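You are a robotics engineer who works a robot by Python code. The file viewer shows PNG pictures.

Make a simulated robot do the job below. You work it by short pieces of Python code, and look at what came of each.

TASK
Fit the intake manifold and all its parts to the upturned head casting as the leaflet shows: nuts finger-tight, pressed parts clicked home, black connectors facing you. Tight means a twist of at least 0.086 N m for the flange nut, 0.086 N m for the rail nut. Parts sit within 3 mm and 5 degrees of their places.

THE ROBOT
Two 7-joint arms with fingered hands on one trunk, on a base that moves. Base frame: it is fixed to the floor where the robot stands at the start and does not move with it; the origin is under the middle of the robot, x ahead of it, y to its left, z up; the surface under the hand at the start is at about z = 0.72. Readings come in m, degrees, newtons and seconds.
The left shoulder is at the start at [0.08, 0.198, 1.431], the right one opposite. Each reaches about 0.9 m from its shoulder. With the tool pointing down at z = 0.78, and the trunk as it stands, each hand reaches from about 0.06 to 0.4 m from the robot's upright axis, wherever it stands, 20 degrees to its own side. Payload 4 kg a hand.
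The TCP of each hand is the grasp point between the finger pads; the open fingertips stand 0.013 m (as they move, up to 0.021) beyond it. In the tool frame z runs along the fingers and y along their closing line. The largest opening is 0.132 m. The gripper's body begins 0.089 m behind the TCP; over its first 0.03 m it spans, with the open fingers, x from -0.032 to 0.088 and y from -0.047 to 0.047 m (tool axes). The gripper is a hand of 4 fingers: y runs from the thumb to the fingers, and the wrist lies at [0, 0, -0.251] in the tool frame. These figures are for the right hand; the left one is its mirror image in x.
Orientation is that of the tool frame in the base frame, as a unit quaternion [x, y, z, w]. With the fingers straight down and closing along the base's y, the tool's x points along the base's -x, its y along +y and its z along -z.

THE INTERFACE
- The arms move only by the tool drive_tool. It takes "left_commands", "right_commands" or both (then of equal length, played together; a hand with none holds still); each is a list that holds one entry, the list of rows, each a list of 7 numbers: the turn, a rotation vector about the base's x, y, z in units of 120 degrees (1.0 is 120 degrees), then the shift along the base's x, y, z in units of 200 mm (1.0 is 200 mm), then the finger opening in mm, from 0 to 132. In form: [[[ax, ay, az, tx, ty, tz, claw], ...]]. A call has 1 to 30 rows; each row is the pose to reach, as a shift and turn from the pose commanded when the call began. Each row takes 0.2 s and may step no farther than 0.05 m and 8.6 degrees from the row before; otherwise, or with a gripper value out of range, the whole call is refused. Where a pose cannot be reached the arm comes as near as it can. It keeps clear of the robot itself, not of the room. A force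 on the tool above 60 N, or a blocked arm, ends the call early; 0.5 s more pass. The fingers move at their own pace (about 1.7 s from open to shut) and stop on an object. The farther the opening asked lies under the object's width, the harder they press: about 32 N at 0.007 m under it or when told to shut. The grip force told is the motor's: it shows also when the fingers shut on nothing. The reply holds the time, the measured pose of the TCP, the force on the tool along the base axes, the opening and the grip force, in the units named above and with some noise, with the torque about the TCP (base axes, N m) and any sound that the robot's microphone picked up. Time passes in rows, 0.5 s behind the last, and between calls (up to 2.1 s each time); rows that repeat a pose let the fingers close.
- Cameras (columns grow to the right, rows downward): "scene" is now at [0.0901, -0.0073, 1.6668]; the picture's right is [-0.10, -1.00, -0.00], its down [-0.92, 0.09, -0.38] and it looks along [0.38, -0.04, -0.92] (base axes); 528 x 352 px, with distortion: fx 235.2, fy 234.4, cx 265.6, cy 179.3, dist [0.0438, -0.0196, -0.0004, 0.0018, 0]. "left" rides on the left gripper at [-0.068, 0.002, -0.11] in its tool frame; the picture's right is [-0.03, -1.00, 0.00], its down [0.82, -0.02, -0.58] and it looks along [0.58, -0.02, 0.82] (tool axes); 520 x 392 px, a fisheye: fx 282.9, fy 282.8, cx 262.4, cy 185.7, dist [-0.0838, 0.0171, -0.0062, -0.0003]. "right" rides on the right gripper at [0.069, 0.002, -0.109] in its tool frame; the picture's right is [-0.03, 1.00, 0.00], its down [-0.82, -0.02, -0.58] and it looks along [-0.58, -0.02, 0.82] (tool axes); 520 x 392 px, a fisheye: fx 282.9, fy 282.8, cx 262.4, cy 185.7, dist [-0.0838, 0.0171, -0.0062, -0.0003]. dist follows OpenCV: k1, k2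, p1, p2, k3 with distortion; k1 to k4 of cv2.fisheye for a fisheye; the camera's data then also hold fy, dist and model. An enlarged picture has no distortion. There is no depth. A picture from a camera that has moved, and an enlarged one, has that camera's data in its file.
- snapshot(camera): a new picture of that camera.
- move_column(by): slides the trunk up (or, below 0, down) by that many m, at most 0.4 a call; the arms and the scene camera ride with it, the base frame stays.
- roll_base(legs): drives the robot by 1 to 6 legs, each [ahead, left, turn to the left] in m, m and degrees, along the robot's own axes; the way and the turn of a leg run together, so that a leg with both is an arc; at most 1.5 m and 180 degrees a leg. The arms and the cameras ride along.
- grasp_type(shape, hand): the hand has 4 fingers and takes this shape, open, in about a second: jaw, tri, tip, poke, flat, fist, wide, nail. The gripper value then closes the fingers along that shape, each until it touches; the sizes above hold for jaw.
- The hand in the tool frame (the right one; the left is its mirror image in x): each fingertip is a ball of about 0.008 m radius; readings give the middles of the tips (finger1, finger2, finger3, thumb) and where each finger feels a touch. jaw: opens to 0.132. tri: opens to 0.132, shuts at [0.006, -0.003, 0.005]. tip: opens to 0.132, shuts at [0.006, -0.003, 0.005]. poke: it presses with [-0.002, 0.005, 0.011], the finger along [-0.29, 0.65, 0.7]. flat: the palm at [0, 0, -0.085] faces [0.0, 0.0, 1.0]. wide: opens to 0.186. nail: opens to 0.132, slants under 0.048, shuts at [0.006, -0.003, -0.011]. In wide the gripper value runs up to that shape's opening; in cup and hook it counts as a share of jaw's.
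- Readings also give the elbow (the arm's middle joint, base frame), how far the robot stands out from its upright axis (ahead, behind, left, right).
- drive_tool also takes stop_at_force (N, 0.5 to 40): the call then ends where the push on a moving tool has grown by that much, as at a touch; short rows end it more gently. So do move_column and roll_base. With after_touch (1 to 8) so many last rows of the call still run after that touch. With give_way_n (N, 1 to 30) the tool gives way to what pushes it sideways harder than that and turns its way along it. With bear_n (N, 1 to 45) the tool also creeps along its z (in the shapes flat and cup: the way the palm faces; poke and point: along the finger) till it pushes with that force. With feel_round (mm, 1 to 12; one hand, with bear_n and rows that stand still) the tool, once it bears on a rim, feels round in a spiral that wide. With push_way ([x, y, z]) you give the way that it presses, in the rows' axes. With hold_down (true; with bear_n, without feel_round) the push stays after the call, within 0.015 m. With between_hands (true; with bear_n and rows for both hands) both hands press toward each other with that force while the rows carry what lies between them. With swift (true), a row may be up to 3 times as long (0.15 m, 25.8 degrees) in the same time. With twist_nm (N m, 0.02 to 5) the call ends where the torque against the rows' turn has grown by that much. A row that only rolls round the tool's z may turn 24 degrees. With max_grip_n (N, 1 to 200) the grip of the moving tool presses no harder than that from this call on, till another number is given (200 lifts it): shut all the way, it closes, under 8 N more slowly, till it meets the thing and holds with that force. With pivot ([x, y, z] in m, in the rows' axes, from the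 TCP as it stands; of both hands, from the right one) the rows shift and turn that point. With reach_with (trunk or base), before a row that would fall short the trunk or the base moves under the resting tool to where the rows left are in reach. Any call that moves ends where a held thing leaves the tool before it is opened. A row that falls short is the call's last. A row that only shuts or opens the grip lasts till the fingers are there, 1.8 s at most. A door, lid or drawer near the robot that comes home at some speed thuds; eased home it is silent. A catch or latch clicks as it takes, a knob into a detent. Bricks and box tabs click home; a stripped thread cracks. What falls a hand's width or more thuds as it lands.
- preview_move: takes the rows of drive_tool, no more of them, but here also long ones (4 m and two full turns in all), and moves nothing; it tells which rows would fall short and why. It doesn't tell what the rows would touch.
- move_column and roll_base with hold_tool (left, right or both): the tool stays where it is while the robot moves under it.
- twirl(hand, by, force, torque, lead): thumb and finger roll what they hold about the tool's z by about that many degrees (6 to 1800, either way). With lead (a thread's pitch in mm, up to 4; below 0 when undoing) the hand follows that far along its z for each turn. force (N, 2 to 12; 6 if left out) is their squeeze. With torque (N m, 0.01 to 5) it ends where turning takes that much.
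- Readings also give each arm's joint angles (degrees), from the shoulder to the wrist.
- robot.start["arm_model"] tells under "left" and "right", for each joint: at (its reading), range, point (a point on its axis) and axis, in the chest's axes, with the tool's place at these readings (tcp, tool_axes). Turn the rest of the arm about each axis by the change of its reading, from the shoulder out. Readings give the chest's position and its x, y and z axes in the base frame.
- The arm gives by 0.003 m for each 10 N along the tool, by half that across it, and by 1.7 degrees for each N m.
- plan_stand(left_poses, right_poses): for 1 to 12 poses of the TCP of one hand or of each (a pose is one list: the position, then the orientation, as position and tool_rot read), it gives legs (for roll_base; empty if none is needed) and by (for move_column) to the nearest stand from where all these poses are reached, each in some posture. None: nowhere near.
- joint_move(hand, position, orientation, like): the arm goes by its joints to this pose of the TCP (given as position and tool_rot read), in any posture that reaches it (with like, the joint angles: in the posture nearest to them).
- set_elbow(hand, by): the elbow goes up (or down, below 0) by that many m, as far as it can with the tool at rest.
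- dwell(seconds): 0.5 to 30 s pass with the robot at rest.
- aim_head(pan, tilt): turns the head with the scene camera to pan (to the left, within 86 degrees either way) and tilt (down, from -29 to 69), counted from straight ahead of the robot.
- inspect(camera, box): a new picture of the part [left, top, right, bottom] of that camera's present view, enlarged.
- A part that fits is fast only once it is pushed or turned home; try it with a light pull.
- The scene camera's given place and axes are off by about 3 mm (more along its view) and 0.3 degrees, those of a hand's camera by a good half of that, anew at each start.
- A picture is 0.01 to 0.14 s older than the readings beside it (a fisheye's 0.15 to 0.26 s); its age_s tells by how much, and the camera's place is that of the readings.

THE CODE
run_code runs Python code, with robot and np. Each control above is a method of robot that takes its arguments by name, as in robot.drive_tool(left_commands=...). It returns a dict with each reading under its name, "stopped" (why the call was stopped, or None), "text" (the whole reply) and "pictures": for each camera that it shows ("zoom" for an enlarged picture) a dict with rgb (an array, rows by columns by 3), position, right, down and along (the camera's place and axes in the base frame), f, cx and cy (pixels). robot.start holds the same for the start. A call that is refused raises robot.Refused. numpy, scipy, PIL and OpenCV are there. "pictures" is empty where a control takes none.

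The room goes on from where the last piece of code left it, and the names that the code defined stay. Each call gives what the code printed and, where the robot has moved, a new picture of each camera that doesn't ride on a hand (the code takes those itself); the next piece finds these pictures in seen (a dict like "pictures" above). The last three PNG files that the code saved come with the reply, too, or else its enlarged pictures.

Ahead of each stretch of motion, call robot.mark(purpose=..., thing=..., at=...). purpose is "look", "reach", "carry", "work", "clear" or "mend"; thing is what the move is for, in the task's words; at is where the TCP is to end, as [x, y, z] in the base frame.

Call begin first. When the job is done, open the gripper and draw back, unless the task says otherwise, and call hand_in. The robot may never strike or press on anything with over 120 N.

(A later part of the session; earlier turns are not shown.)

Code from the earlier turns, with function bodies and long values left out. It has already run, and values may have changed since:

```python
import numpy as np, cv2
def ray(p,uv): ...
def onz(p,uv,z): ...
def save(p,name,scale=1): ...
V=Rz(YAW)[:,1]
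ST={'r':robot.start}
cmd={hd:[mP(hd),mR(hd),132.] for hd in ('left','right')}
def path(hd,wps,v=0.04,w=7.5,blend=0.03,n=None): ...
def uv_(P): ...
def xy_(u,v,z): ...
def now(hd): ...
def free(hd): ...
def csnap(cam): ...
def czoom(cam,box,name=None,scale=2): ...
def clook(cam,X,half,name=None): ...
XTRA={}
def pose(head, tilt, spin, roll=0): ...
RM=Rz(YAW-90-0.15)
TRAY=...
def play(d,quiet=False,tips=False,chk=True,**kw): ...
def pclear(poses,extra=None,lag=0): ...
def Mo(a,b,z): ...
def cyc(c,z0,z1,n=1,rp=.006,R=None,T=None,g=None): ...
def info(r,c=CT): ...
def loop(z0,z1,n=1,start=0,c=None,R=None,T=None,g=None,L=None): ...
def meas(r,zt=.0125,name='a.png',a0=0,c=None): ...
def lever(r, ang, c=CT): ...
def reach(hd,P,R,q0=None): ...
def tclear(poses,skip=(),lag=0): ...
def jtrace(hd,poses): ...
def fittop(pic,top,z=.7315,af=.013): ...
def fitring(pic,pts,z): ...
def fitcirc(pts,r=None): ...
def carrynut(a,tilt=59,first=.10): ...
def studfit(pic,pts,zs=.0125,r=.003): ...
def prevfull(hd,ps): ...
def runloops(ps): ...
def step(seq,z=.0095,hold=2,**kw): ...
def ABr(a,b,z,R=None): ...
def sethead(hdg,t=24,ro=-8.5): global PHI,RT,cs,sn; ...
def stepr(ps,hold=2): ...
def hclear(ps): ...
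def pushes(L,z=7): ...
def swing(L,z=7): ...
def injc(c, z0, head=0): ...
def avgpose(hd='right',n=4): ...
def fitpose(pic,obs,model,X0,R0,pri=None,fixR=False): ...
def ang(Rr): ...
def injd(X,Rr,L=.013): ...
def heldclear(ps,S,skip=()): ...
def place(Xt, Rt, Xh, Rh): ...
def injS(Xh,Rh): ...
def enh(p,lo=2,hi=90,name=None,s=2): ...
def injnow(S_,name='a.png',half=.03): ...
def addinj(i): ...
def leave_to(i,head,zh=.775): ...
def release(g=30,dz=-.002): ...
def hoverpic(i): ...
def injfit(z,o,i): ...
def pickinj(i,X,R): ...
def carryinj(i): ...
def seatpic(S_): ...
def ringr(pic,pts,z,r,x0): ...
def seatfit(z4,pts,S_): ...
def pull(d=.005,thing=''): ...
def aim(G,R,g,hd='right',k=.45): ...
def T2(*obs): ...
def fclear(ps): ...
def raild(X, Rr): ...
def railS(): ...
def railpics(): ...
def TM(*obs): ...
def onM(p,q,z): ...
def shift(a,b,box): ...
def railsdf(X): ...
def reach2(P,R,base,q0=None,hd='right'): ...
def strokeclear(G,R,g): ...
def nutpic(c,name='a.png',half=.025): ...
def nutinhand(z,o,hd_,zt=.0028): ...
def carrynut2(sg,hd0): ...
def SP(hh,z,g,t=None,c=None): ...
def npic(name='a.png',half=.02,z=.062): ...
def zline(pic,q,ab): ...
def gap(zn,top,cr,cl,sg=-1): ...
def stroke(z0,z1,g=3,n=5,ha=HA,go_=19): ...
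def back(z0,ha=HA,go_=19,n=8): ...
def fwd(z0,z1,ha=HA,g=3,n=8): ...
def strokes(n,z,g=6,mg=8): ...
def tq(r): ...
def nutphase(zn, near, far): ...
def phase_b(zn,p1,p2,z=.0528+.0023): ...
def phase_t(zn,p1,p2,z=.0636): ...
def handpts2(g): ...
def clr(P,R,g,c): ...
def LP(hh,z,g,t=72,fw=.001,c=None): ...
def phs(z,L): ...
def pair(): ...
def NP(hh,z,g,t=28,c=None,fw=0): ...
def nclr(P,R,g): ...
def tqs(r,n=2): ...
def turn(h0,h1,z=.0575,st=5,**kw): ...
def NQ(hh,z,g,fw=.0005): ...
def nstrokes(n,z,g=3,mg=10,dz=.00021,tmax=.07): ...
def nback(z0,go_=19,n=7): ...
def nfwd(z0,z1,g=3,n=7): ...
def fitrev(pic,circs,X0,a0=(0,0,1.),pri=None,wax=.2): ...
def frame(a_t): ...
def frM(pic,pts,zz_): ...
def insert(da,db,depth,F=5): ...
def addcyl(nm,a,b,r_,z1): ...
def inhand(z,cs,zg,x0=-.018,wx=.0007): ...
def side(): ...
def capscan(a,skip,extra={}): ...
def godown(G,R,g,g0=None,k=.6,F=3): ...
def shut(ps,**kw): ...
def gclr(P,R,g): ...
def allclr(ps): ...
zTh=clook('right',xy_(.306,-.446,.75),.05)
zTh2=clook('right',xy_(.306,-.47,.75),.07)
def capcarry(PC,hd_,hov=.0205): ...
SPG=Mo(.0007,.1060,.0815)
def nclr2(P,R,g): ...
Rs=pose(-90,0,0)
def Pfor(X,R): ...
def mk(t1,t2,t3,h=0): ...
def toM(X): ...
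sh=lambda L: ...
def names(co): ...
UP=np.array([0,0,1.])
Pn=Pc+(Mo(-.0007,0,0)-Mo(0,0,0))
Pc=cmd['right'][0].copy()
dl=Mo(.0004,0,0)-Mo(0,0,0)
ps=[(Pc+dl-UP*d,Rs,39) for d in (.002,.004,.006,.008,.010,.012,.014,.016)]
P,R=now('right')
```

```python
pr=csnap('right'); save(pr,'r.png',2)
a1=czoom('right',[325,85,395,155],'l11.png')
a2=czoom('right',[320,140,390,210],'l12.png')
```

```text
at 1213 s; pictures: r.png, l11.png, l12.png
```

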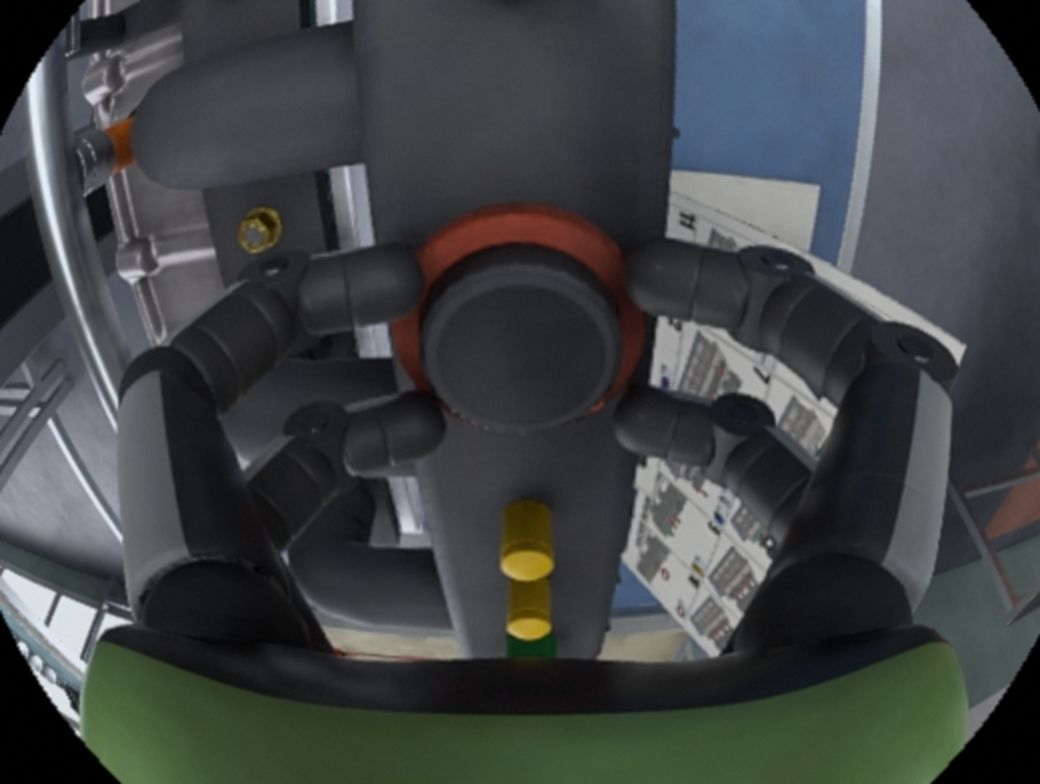

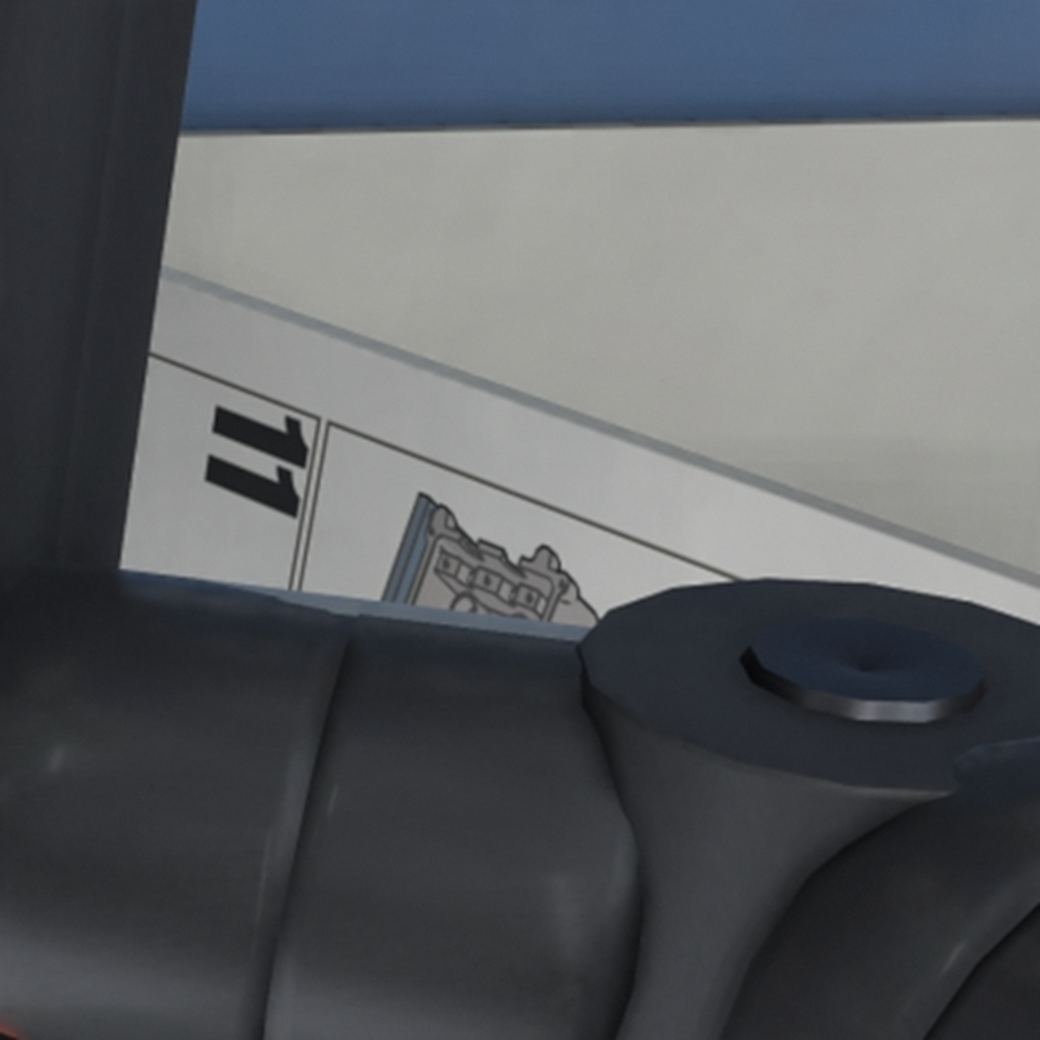

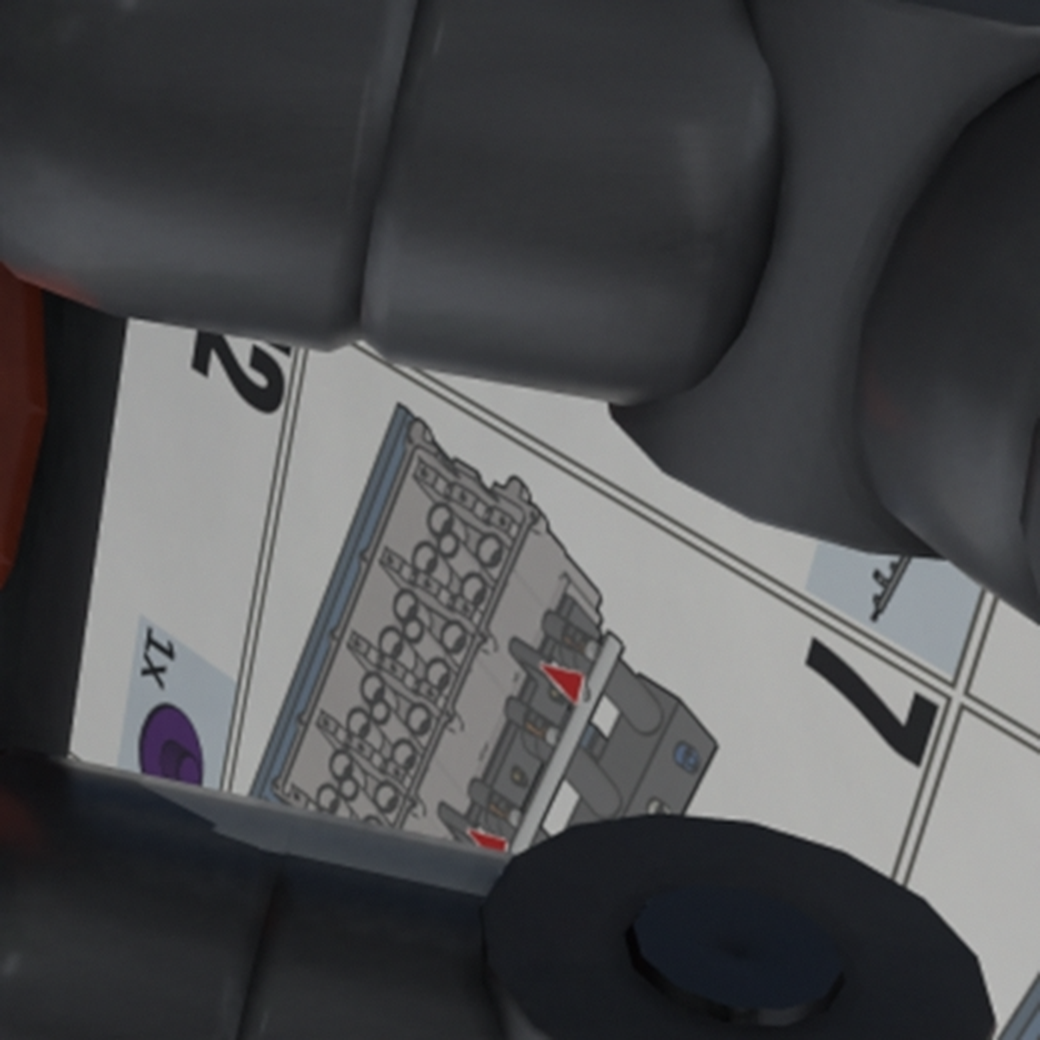

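```python
print(ST['r']['chest position'])
for hd_ in (0,-30,-90):
  for zz_ in (.115,.13,.15,.17,.19,.21):
    print(hd_,zz_,reach('right',Mo(.0007,.106,zz_),pose(hd_,0,0)))
for zz_ in (.75,.80,.85):
    print(zz_,reach('right',xy_(.306,-.456,zz_),pose(-90,0,0)))
# geometry of the throttle from the earlier zoom
ot=[(495,422),(580,430),(660,453),(730,497),(775,555),(793,620),(780,665),(738,710),(695,732),(600,751),(540,752),(460,740),(400,720),(355,695)]
it=[(470,460),(520,461),(575,466),(630,483),(685,518),(722,556),(741,600),(735,645),(700,688),(660,708),(610,720),(550,724),(490,716),(420,692),(360,655)]
for zt in (.764,.767,.770,.773): print(zt,fitring(zTh,ot,zt),fitring(zTh,it,zt))
ot2=[(735,346),(770,372),(800,410),(813,455),(806,498),(780,530),(740,555),(690,568),(630,571),(565,560)]
for zt in (.764,.767,.770,.773): print(zt,fitring(zTh2,ot2,zt))
```

```text
[-0.0121, -0.0903, 1.3521]
0 0.115 (array([-18.,  51.,  25.,  34., 125., 142.,  58.]), np.float64(0.0))
0 0.13 (array([-18.,  52.,  28.,  30., 124., 143.,  57.]), np.float64(0.0))
0 0.15 (array([-18.,  53.,  33.,  25., 124., 143.,  57.]), np.float64(0.0))
0 0.17 (array([-18.,  54.,  36.,  21., 123., 144.,  56.]), np.float64(0.0))
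0 0.19 (array([-18.,  56.,  39.,  16., 123., 144.,  56.]), np.float64(0.0))
0 0.21 (array([-18.,  59.,  40.,  11., 123., 144.,  56.]), np.float64(0.0))
-30 0.115 (array([-18.,  53.,  19.,  40., 122., 145.,  85.]), np.float64(0.0))
-30 0.13 (array([-18.,  53.,  23.,  36., 121., 146.,  84.]), np.float64(0.0))
-30 0.15 (array([-18.,  53.,  28.,  32., 120., 148.,  83.]), np.float64(0.0))
-30 0.17 (array([-18.,  55.,  32.,  27., 120., 148.,  83.]), np.float64(0.0))
-30 0.19 (array([-18.,  56.,  35.,  22., 119., 149.,  82.]), np.float64(0.0))
-30 0.21 (array([-18.,  59.,  37.,  17., 119., 149.,  82.]), np.float64(0.0))
-90 0.115 (array([-18.,  58.,   5.,  51., 117., 151., 140.]), np.float64(0.0))
-90 0.13 (array([-18.,  57.,  11.,  47., 116., 153., 139.]), np.float64(0.0))
-90 0.15 (array([-18.,  57.,  16.,  43., 113., 156., 136.]), np.float64(0.0))
-90 0.17 (array([-18.,  57.,  21.,  38., 111., 158., 134.]), np.float64(0.0))
-90 0.19 (array([-18.,  58.,  26.,  33., 111., 159., 134.]), np.float64(0.0))
-90 0.21 (array([-18.,  60.,  29.,  28., 110., 159., 133.]), np.float64(0.0))
0.75 (array([ 45., -15.,   7., 101., 142., 114., 103.]), np.float64(0.0))
0.8 (array([ 45., -15.,   7., 110., 134., 129.,  94.]), np.float64(0.0))
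0.85 (array([ 45., -18.,  16., 113., 122., 145.,  83.]), np.float64(0.0))
0.764 (array([ 0.3079, -0.4593,  0.764 ]), np.float64(0.028435571932866676), np.float64(0.00013153444338568146)) (array([ 0.3078, -0.4591,  0.764 ]), np.float64(0.022621821679501792), np.float64(0.00011491048875957727))
0.767 (array([ 0.3067, -0.4553,  0.767 ]), np.float64(0.02774667315255993), np.float64(0.00012865112685609206)) (array([ 0.3067, -0.4551,  0.767 ]), np.float64(0.02207393527342583), np.float64(0.00011156855194850712))
0.77 (array([ 0.3055, -0.4513,  0.77  ]), np.float64(0.027057771791589573), np.float64(0.0001257628259308842)) (array([ 0.3055, -0.4512,  0.77  ]), np.float64(0.021526047691091146), np.float64(0.00010821724260849652))
0.773 (array([ 0.3044, -0.4474,  0.773 ]), np.float64(0.026368883196662814), np.float64(0.00012285010596506732)) (array([ 0.3043, -0.4472,  0.773 ]), np.float64(0.020978155633246235), np.float64(0.0001048634678293206))
0.764 (array([ 0.3055, -0.4581,  0.764 ]), np.float64(0.028288430425277938), np.float64(6.322238217514563e-05))
0.767 (array([ 0.3045, -0.4549,  0.767 ]), np.float64(0.02770652639940914), np.float64(6.175106590191985e-05))
0.77 (array([ 0.3036, -0.4516,  0.77  ]), np.float64(0.027124610622139646), np.float64(6.028278592696765e-05))
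0.773 (array([ 0.3026, -0.4484,  0.773 ]), np.float64(0.026542682360638788), np.float64(5.881934964045016e-05))
at 1213 s; pictures: none, as the robot has not moved
```

```python
free('right')
Pc=cmd['right'][0].copy(); print(Pc,cmd['right'][2])
TH=xy_(.307,-.459,.720)
Pt=TH+UP*0.082
wps=[(Pc+UP*0.012,Rs,46),(Pc+UP*0.04,Rs,70),
     (xy_(.635,-.11,1.125),pose(0,8,-90),100),
     (xy_(.56,-.27,1.13),pose(0,24,-90),132),
     (xy_(.42,-.42,1.0),pose(0,22,-90),132),
     (xy_(.315,-.459,.87),pose(0,5,-90),132),
     (Pt,Rs,132)]
ps=path('right',wps,v=0.035,w=6,blend=0.04)
print(len(ps),[round(p[2]) for p in ps])
J=jtrace('right',ps); print(np.round(J[::2]).astype(int))
print(pclear(ps[2:],XTRA), pclear(ps[2:],XTRA,lag=1), tclear(ps[-6:]))
print(prevfull('right',ps))
```

```text
[ 0.6389 -0.103   1.0314] 39
25 [51, 74, 85, 97, 104, 110, 116, 122, 128, 132, 132, 132, 132, 132, 132, 132, 132, 132, 132, 132, 132, 132, 132, 132, 132]
[[-18  58   4  51 120 148 143   0]
 [-15  44  29  48 105 163 127   0]
 [-11  26  56  46 103 163 122   0]
 [ -6   9  68  57 104 163 116   0]
 [  1  -5  72  72 108 160 112   0]
 [  9 -14  70  84 113 158 109   0]
 [ 17 -22  65  95 120 154 106   0]
 [ 26 -26  58 103 128 149 103   0]
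 [ 36 -30  51 108 136 142 100   0]
 [ 41 -31  47 106 134 141  94   0]
 [ 45 -32  43 104 134 137  90   0]
 [ 46 -32  40  97 136 128  94   0]
 [ 45 -30  38  91 138 122  98   0]]
(44.0, (4, 'greenn', 0)) (42.5, (4, 'greenn', 0)) (46.8, 5, 'thr')
every row is in reach
right fingertips at the last pose, as now bent (base frame): [[0.289, -0.469, 0.811], [0.287, -0.505, 0.812], [0.232, -0.5, 0.812], [0.236, -0.463, 0.812]]
at 1213 s; pictures: scene
```

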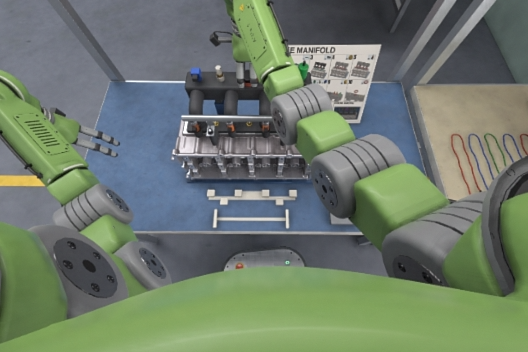

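```python
robot.mark(purpose='reach',thing='throttle body',at=[float(v) for v in TH+UP*0.039])
ps2=[(Pc+UP*0.006,Rs,39)]+ps
r=play({'right':ps2})
r=robot.grasp_type(shape='tip',hand='right'); ST['r']=r; cmd['right'][2]=132
print(r['right_shape'],r['right_fingertips'])
TRAY.pop('ring',None)
zt1=clook('right',TH+UP*0.03+V*0.008,0.055,'thr.png')
pr=csnap('right'); save(pr,'r.png',2)
```

```text
R t1219.0 [ 0.2601 -0.4881  0.8017] uv [ 0.3057 -0.4609] yaw -95.5 tilt [-0.1  0.3] F [0.1, -0.6, 1.1] M [0.01, -0.02, 0.03] op 0.1318 gf 0.0
   | stops so far: 1
tip [[0.0179, 0.0744, 0.0072], [-0.0184, 0.0742, 0.0053], [-0.0166, -0.074, 0.0063], [0.0188, -0.0745, 0.0047]]
at 1220 s; pictures: scene, thr.png, r.png
```

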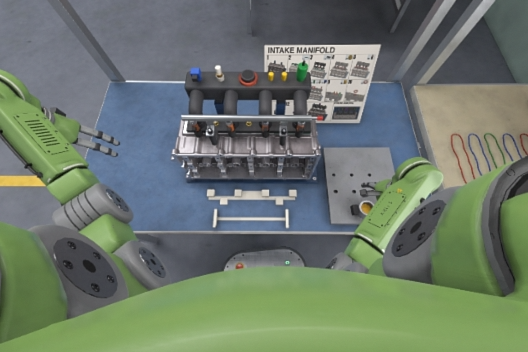

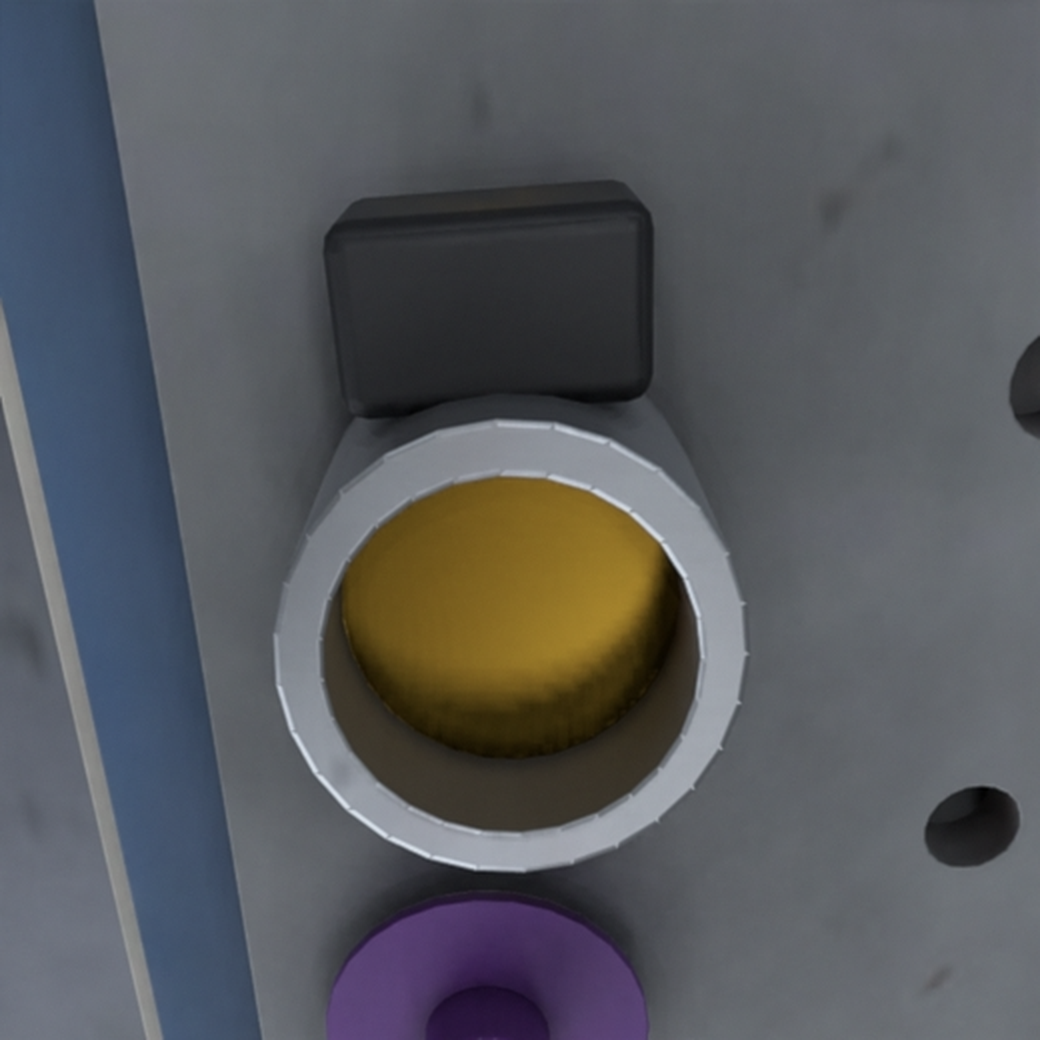

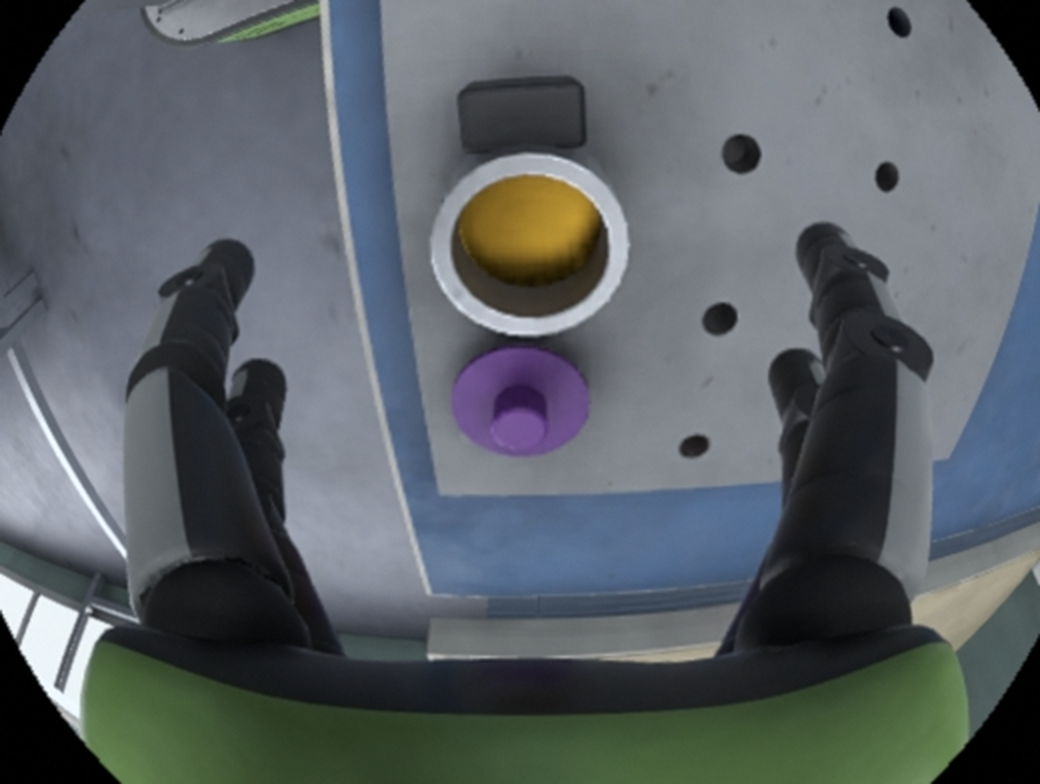

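```python
ot=[(275,640),(285,585),(306,535),(340,492),(385,456),(438,431),(497,420),(555,423),(612,439),(660,468),(700,508),(728,553),(744,603),(748,655),(740,703),(722,750),(694,789),(659,821),(618,846),(573,864),(524,871),(477,869),(431,858),(388,838),(350,810),(318,775),(294,733),(279,688)]
it=[(322,640),(330,598),(350,560),(378,526),(412,501),(455,484),(502,475),(547,477),(592,491),(630,513),(662,544),(685,580),(697,620),(699,658),(694,697),(680,732),(658,765),(630,792),(598,812),(562,826),(524,832),(485,830),(447,821),(410,804),(378,781),(352,752),(335,718),(324,680)]
for zt in (.761,.764,.767): print(zt,fitring(zt1,ot,zt),fitring(zt1,it,zt))
def UVp(pic,q,zt): return uv_(onz(pic,np.array(q,float)/2,zt))
for zt in (.752,.755,.758):
    A=[UVp(zt1,q,zt) for q in [(345,228),(630,208),(326,260),(345,395),(652,230),(651,380),(365,417),(635,400)]]
    A=np.array(A); 
    e=A[1]-A[0]; l=A[3]-A[2]; r_=A[5]-A[4]
    print(zt,np.round(A[:,:2],4).tolist(),'front edge',np.degrees(np.arctan2(e[1],e[0])),'sides',np.degrees(np.arctan2(l[1],l[0]))+90,np.degrees(np.arctan2(r_[1],r_[0]))+90)
zb=clook('right',xy_(.305,-.42,.755),0.028,'box.png')
enh(zb,2,70,'box_e.png')
zp1=clook('right',xy_(.303,-.543,.733),0.04,'pur.png')
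```

```text
0.761 (array([ 0.306, -0.458,  0.761]), np.float64(0.029012572167388413), np.float64(7.107207934574714e-05)) (array([ 0.3059, -0.4579,  0.761 ]), np.float64(0.023175617554311523), np.float64(3.3433940625847425e-05))
0.764 (array([ 0.306 , -0.4568,  0.764 ]), np.float64(0.028437299724582466), np.float64(7.019875886204313e-05)) (array([ 0.3059, -0.4567,  0.764 ]), np.float64(0.02271598366436917), np.float64(3.278015622843085e-05))
0.767 (array([ 0.306 , -0.4555,  0.767 ]), np.float64(0.027862136939427986), np.float64(6.90484781317776e-05)) (array([ 0.3059, -0.4554,  0.767 ]), np.float64(0.02225634813003546), np.float64(3.2128438920581495e-05))
0.752 [[0.289, -0.4109], [0.3198, -0.4099], [0.2866, -0.4139], [0.2874, -0.4278], [0.3222, -0.412], [0.3227, -0.4272], [0.2895, -0.4303], [0.321, -0.4293]] front edge 1.9837365656338797 sides 3.2134425385535934 1.9453281943672494
0.755 [[0.2893, -0.4106], [0.3195, -0.4096], [0.287, -0.4136], [0.2878, -0.4272], [0.3219, -0.4117], [0.3224, -0.4266], [0.2898, -0.4297], [0.3207, -0.4286]] front edge 1.9837365656338777 sides 3.213442538553764 1.9453281943676473
0.758 [[0.2897, -0.4103], [0.3193, -0.4093], [0.2874, -0.4132], [0.2881, -0.4266], [0.3216, -0.4114], [0.3221, -0.426], [0.2902, -0.429], [0.3204, -0.428]] front edge 1.9837365656338797 sides 3.213442538553494 1.9453281943674057
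at 1220 s; pictures: box.png, box_e.png, pur.png
```

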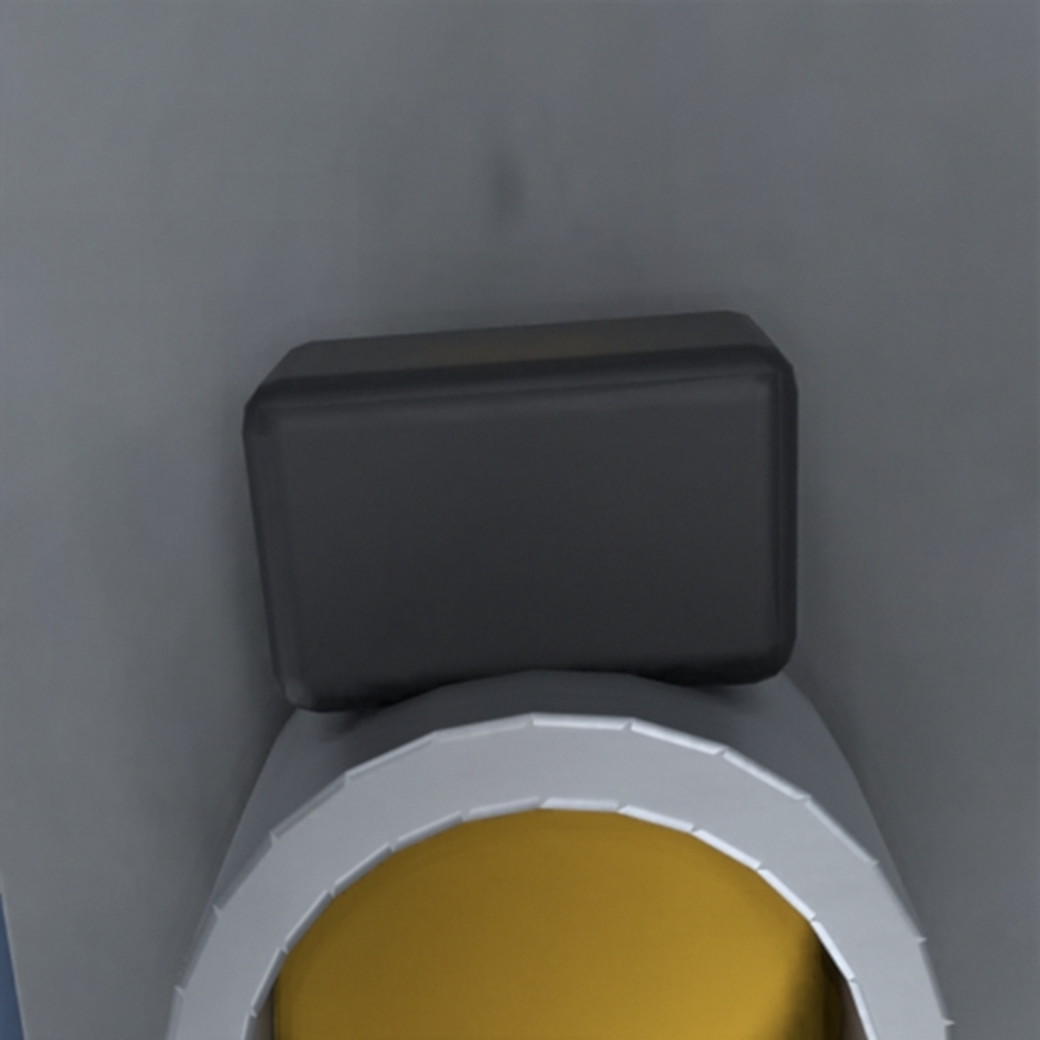

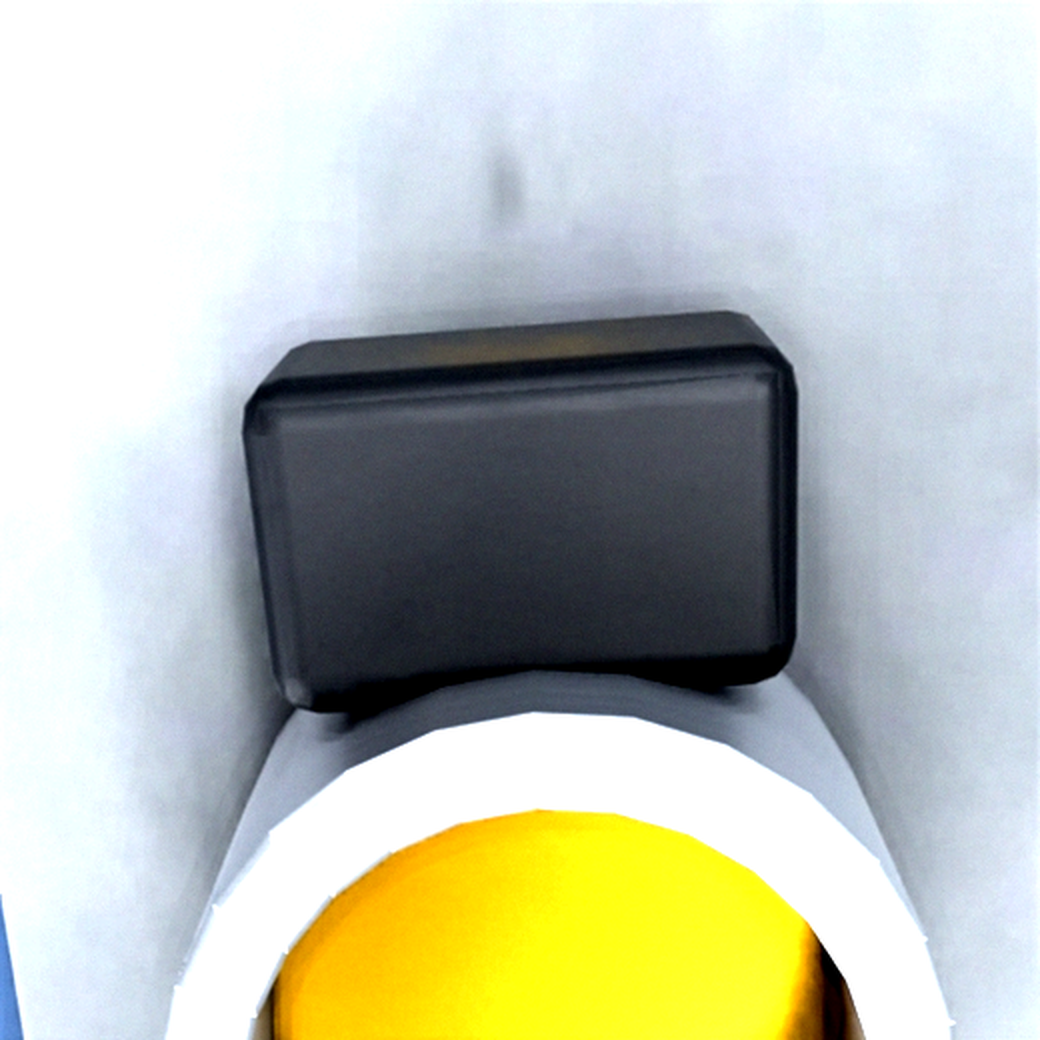

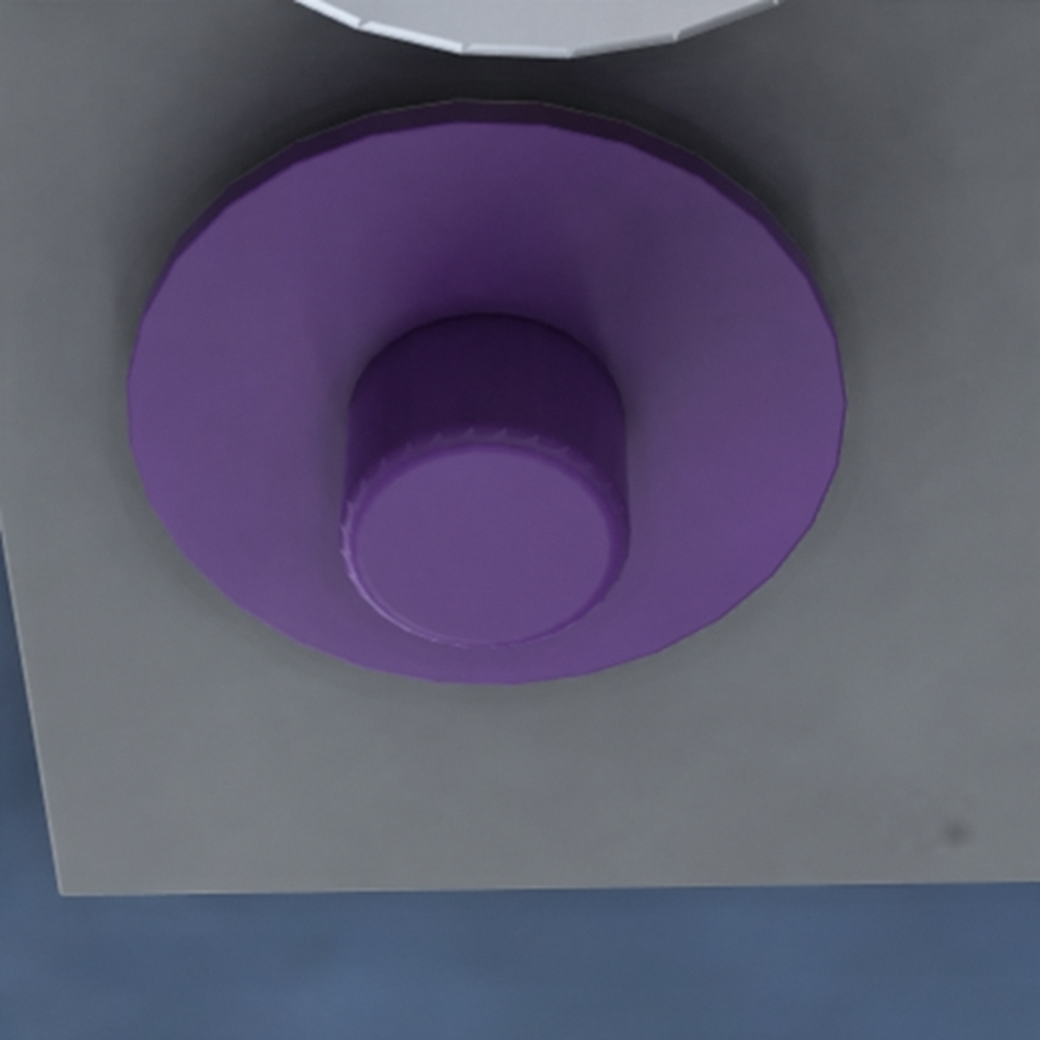

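```python
A=np.array([UVp(zb,q,.755) for q in [(310,343),(730,311),(246,440),(280,690),(797,385),(795,640)]])
e=A[1]-A[0]; l=A[3]-A[2]; r_=A[5]-A[4]
print('front edge',np.degrees(np.arctan2(e[1],e[0])),'sides',np.degrees(np.arctan2(l[1],l[0]))+90,np.degrees(np.arctan2(r_[1],r_[0]))+90)
pd=[(128,395),(140,330),(185,252),(235,202),(300,160),(370,133),(460,122),(545,126),(630,148),(700,180),(760,226),(808,280),(835,338),(846,402),(838,465),(812,525),(772,577),(720,618),(660,651),(590,673),(515,684),(440,681),(365,666),(298,641),(238,604),(188,558),(150,490)]
pk=[(343,535),(352,490),(385,455),(430,436),(485,428),(540,435),(590,462),(620,500),(630,545),(618,585),(585,620),(540,641),(490,648),(435,640),(385,615),(352,577)]
pkb=[(350,405),(368,362),(400,334),(440,318),(485,313),(530,319),(570,336),(603,364),(622,400)]
for zt in (.726,.729,.732): print(zt,fitring(zp1,pd,zt),fitring(zp1,pkb,zt))
for zt in (.741,.744,.747): print(zt,fitring(zp1,pk,zt))
P,R=now('right'); print(uv_(P),uv_(cmd['right'][0]))
TH=xy_(.306,-.4568,.720)
Rg=pose(-87.7,0,0)
Pg=TH+UP*0.036-Rg@np.array([0,.0005,0])
ps=path('right',[(Pg+UP*0.024,Rg,74),(Pg,Rg,62)],v=0.007,blend=0.01)
print([round(p[2]) for p in ps],[round(p[0][2],3) for p in ps])
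```

```text
front edge 2.2398442718512 sides 2.904377489163565 1.9060969332253137
0.726 (array([ 0.3001, -0.5435,  0.726 ]), np.float64(0.029269712298945278), np.float64(5.1960634541489e-05)) (array([ 0.2999, -0.5437,  0.726 ]), np.float64(0.011451374672481366), np.float64(1.968764118470863e-05))
0.729 (array([ 0.3002, -0.5411,  0.729 ]), np.float64(0.028798381712670493), np.float64(5.112265118320178e-05)) (array([ 0.3   , -0.5413,  0.729 ]), np.float64(0.011266328973033762), np.float64(1.9563205121276087e-05))
0.732 (array([ 0.3003, -0.5387,  0.732 ]), np.float64(0.028327045457062355), np.float64(5.029168865479383e-05)) (array([ 0.3001, -0.5389,  0.732 ]), np.float64(0.011081269829457866), np.float64(1.9438416958915405e-05))
0.741 (array([ 0.3002, -0.5432,  0.741 ]), np.float64(0.011218210038420346), np.float64(5.38367065706178e-05))
0.744 (array([ 0.3003, -0.5406,  0.744 ]), np.float64(0.011021775587473397), np.float64(5.303214592166077e-05))
0.747 (array([ 0.3004, -0.538 ,  0.747 ]), np.float64(0.010825338568329752), np.float64(5.222536809098167e-05))
[ 0.3055 -0.4605  0.8013] [ 0.307 -0.459  0.802]
[123, 108, 92, 76, 71, 68, 65, 63, 62] [np.float64(0.799), np.float64(0.793), np.float64(0.787), np.float64(0.781), np.float64(0.775), np.float64(0.769), np.float64(0.763), np.float64(0.758), np.float64(0.756)]
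at 1220 s; pictures: none, as the robot has not moved
```

```python
r=play({'right':ps},tips=True,stop_at_force=6)
zt2=clook('right',TH+UP*0.035+V*0.006,0.055,'thr.png')
```

```text
R t1223.0 [ 0.2599 -0.4833  0.7544] uv [ 0.305  -0.4562] yaw -93.5 tilt [-0.4  0.1] F [0.1, -0.4, 0.7] M [-0.03, -0.01, 0.03] op 0.0624 gf 0.0
   tips [[0.0178, 0.0378, 0.0043], [-0.018, 0.039, 0.0052], [-0.0183, -0.0391, 0.0054], [0.0175, -0.0389, 0.005]]
   | stops so far: 1
at 1223 s; pictures: scene, thr.png
```

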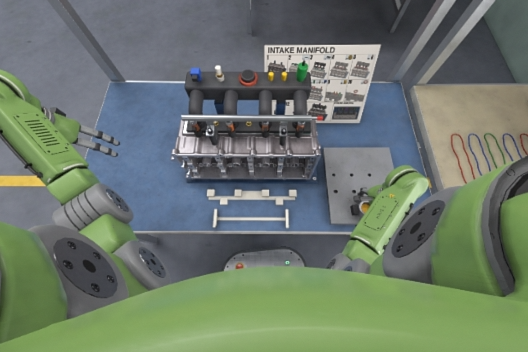

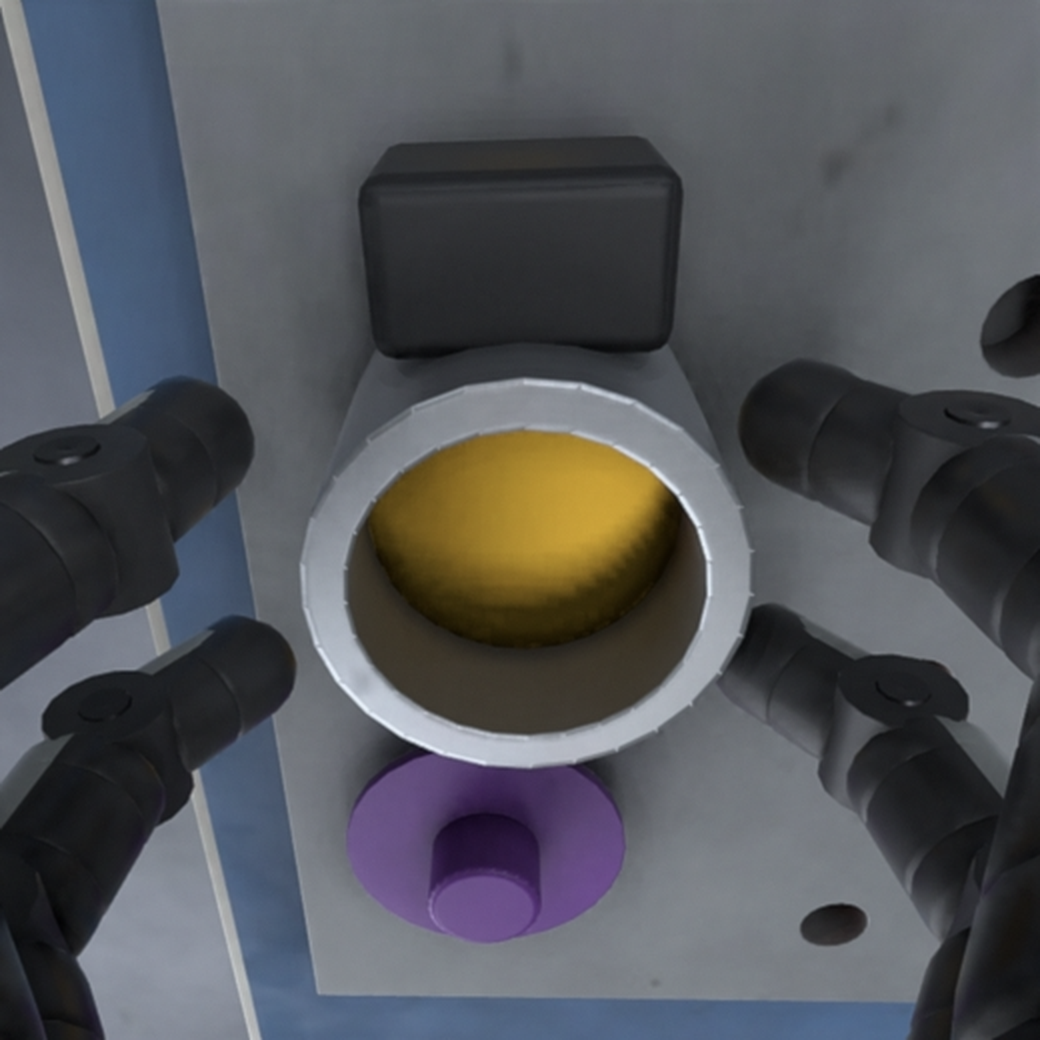

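```python
ot=[(301,565),(310,517),(332,474),(367,437),(412,406),(465,386),(523,378),(580,383),(635,400),(682,428),(718,464),(741,506),(751,550),(751,595),(740,638),(718,675),(690,708),(655,733),(615,752),(570,764),(527,767),(483,764),(440,752),(398,735),(362,710),(333,680),(312,645),(303,607)]
it=[(345,565),(353,532),(376,497),(405,468),(440,446),(482,433),(526,429),(570,433),(612,446),(648,466),(678,495),(697,527),(708,562),(708,597),(700,630),(683,660),(660,686),(630,708),(598,723),(562,732),(526,735),(490,731),(455,721),(420,705),(392,683),(368,657),(353,627),(346,597)]
P,R=now('right')
for zt in (.7625,.764,.7655):
    c=fitring(zt2,ot,zt); c2=fitring(zt2,it,zt); print(zt,c,c2[1], R.T@(xy_(*c[0])-P))
for q in [(190,440),(800,425),(243,667),(770,660)]:
    d=ray(zt2,np.array(q)/2.); 
    d=d[1] if isinstance(d,tuple) else d
    o=R.T@(np.array(zt2['position'])-P); dd=R.T@d
    print(np.round((o+dd*(0.005-o[2])/dd[2])*1000,1))
```

```text
0.7625 (array([ 0.3074, -0.4555,  0.7625]), np.float64(0.0290772372197485), np.float64(6.231906929931447e-05)) 0.02320462526738104 [ 0.0006  0.0023 -0.0081]
0.764 (array([ 0.3073, -0.4545,  0.764 ]), np.float64(0.028652159823864265), np.float64(6.151504956454674e-05)) 0.022864630229009825 [ 0.0016  0.0023 -0.0096]
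0.7655 (array([ 0.3073, -0.4536,  0.7655]), np.float64(0.02822710775968971), np.float64(6.070238572260071e-05)) 0.02252420816988357 [ 0.0025  0.0023 -0.0111]
[ 17.9 -40.9   5. ]
[17.9 38.   5. ]
[-18.9 -40.8   5. ]
[-19.6  39.4   5. ]
at 1223 s; pictures: none, as the robot has not moved
```

```python
Pc=cmd['right'][0].copy()
Pn=Pc+Rg@np.array([.0019,.0023,0])
ps=[(Pn,Rg,58),(Pn,Rg,53),(Pn,Rg,48),(Pn,Rg,0),(Pn,Rg,0)]
r=play({'right':ps},tips=True,max_grip_n=20)
zt2=clook('right',TH+UP*0.035+V*0.006,0.055,'thr.png')
```

```text
R t1224.9 [ 0.262  -0.4836  0.7537] uv [ 0.3071 -0.4563] yaw -93.5 tilt [-0.5  0.2] F [-0.2, 0.6, 0.2] M [-0.05, 0.0, 0.02] op 0.0396 gf 19.9
   tips [[0.018, 0.0272, 0.0048], [-0.0172, 0.0259, 0.0054], [-0.018, -0.0253, 0.0048], [0.0185, -0.0274, 0.0046]]
   | right_mean force: [-0.17, -0.18, 0.22] | right_touch: [[0.0156, 0.0234, 0.0054], [-0.0147, 0.0227, 0.0042], [-0.015, -0.0234, 0.0049], [0.0164, -0.0233, 0.0037]] | stops so far: 1
at 1225 s; pictures: scene, thr.png
```

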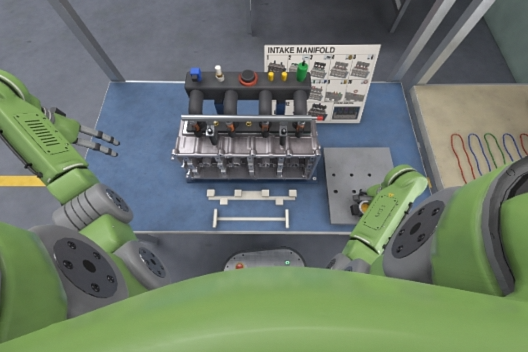

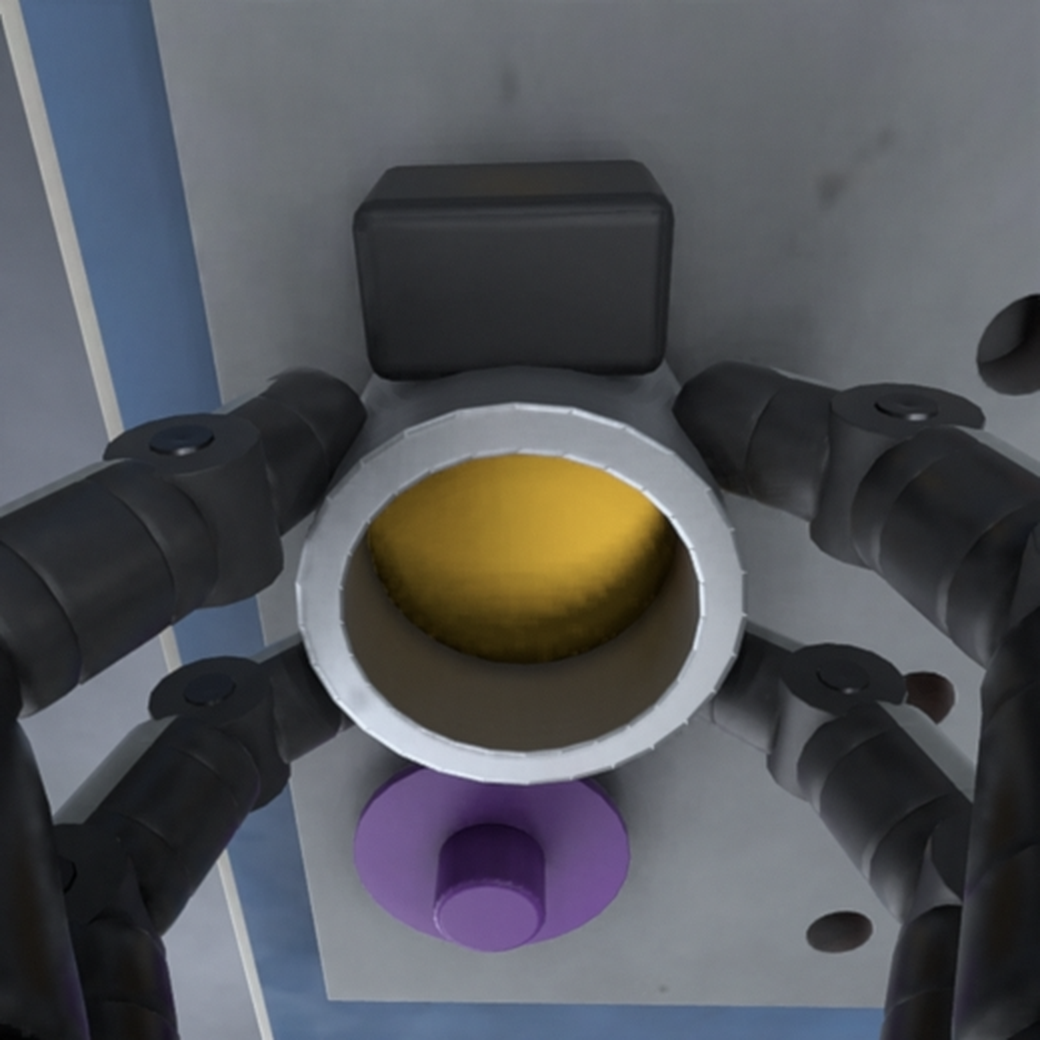

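```python
ot=[(297,590),(306,542),(328,498),(361,461),(406,430),(458,410),(516,402),(572,407),(627,424),(674,452),(710,489),(733,529),(745,573),(745,617),(734,658),(713,694),(686,725),(651,750),(612,768),(568,780),(524,784),(480,780),(437,769),(396,752),(360,729),(331,700),(309,667),(299,630)]
it=[(341,590),(349,556),(371,520),(399,492),(434,470),(475,457),(520,453),(563,457),(604,470),(640,490),(670,518),(690,550),(701,585),(702,620),(695,652),(678,681),(656,706),(627,726),(595,741),(560,750),(523,753),(487,750),(452,741),(417,725),(389,704),(365,680),(350,650),(342,620)]
P,R=now('right')
ft=fitrev(zt2,[(.0284,.0445,ot),(.0227,.0445,it)],TH,wax=1.0); print(ft)
ft0=fitrev(zt2,[(.0284,.0445,ot),(.0227,.0445,it)],TH,wax=.0001); print(ft0)
XhT=R.T@(ft0[0]-P); AhT=R.T@UP; print('bottom in tool',XhT,AhT)
A=np.array([UVp(zt2,q,.755) for q in [(398,167),(632,160),(354,240),(368,360),(674,225),(664,355)]])
e=A[1]-A[0]; l=A[3]-A[2]; r_=A[5]-A[4]
print('front edge',np.degrees(np.arctan2(e[1],e[0])),'sides',np.degrees(np.arctan2(l[1],l[0]))+90,np.degrees(np.arctan2(r_[1],r_[0]))+90)
print(np.degrees(np.arctan2(RM[1,0],RM[0,0])))
```

```text
(array([ 0.2603, -0.4838,  0.7212]), array([ 0.0101, -0.0021,  0.9999]), 0.16)
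(array([ 0.2607, -0.4839,  0.7212]), array([ 0., -0.,  1.]), 0.172)
bottom in tool [-0.0004 -0.001   0.0325] [ 0.0025 -0.0083 -1.    ]
front edge 2.156364593670131 sides 1.7623529205731359 1.146040307095106
-95.65
at 1225 s; pictures: none, as the robot has not moved
```

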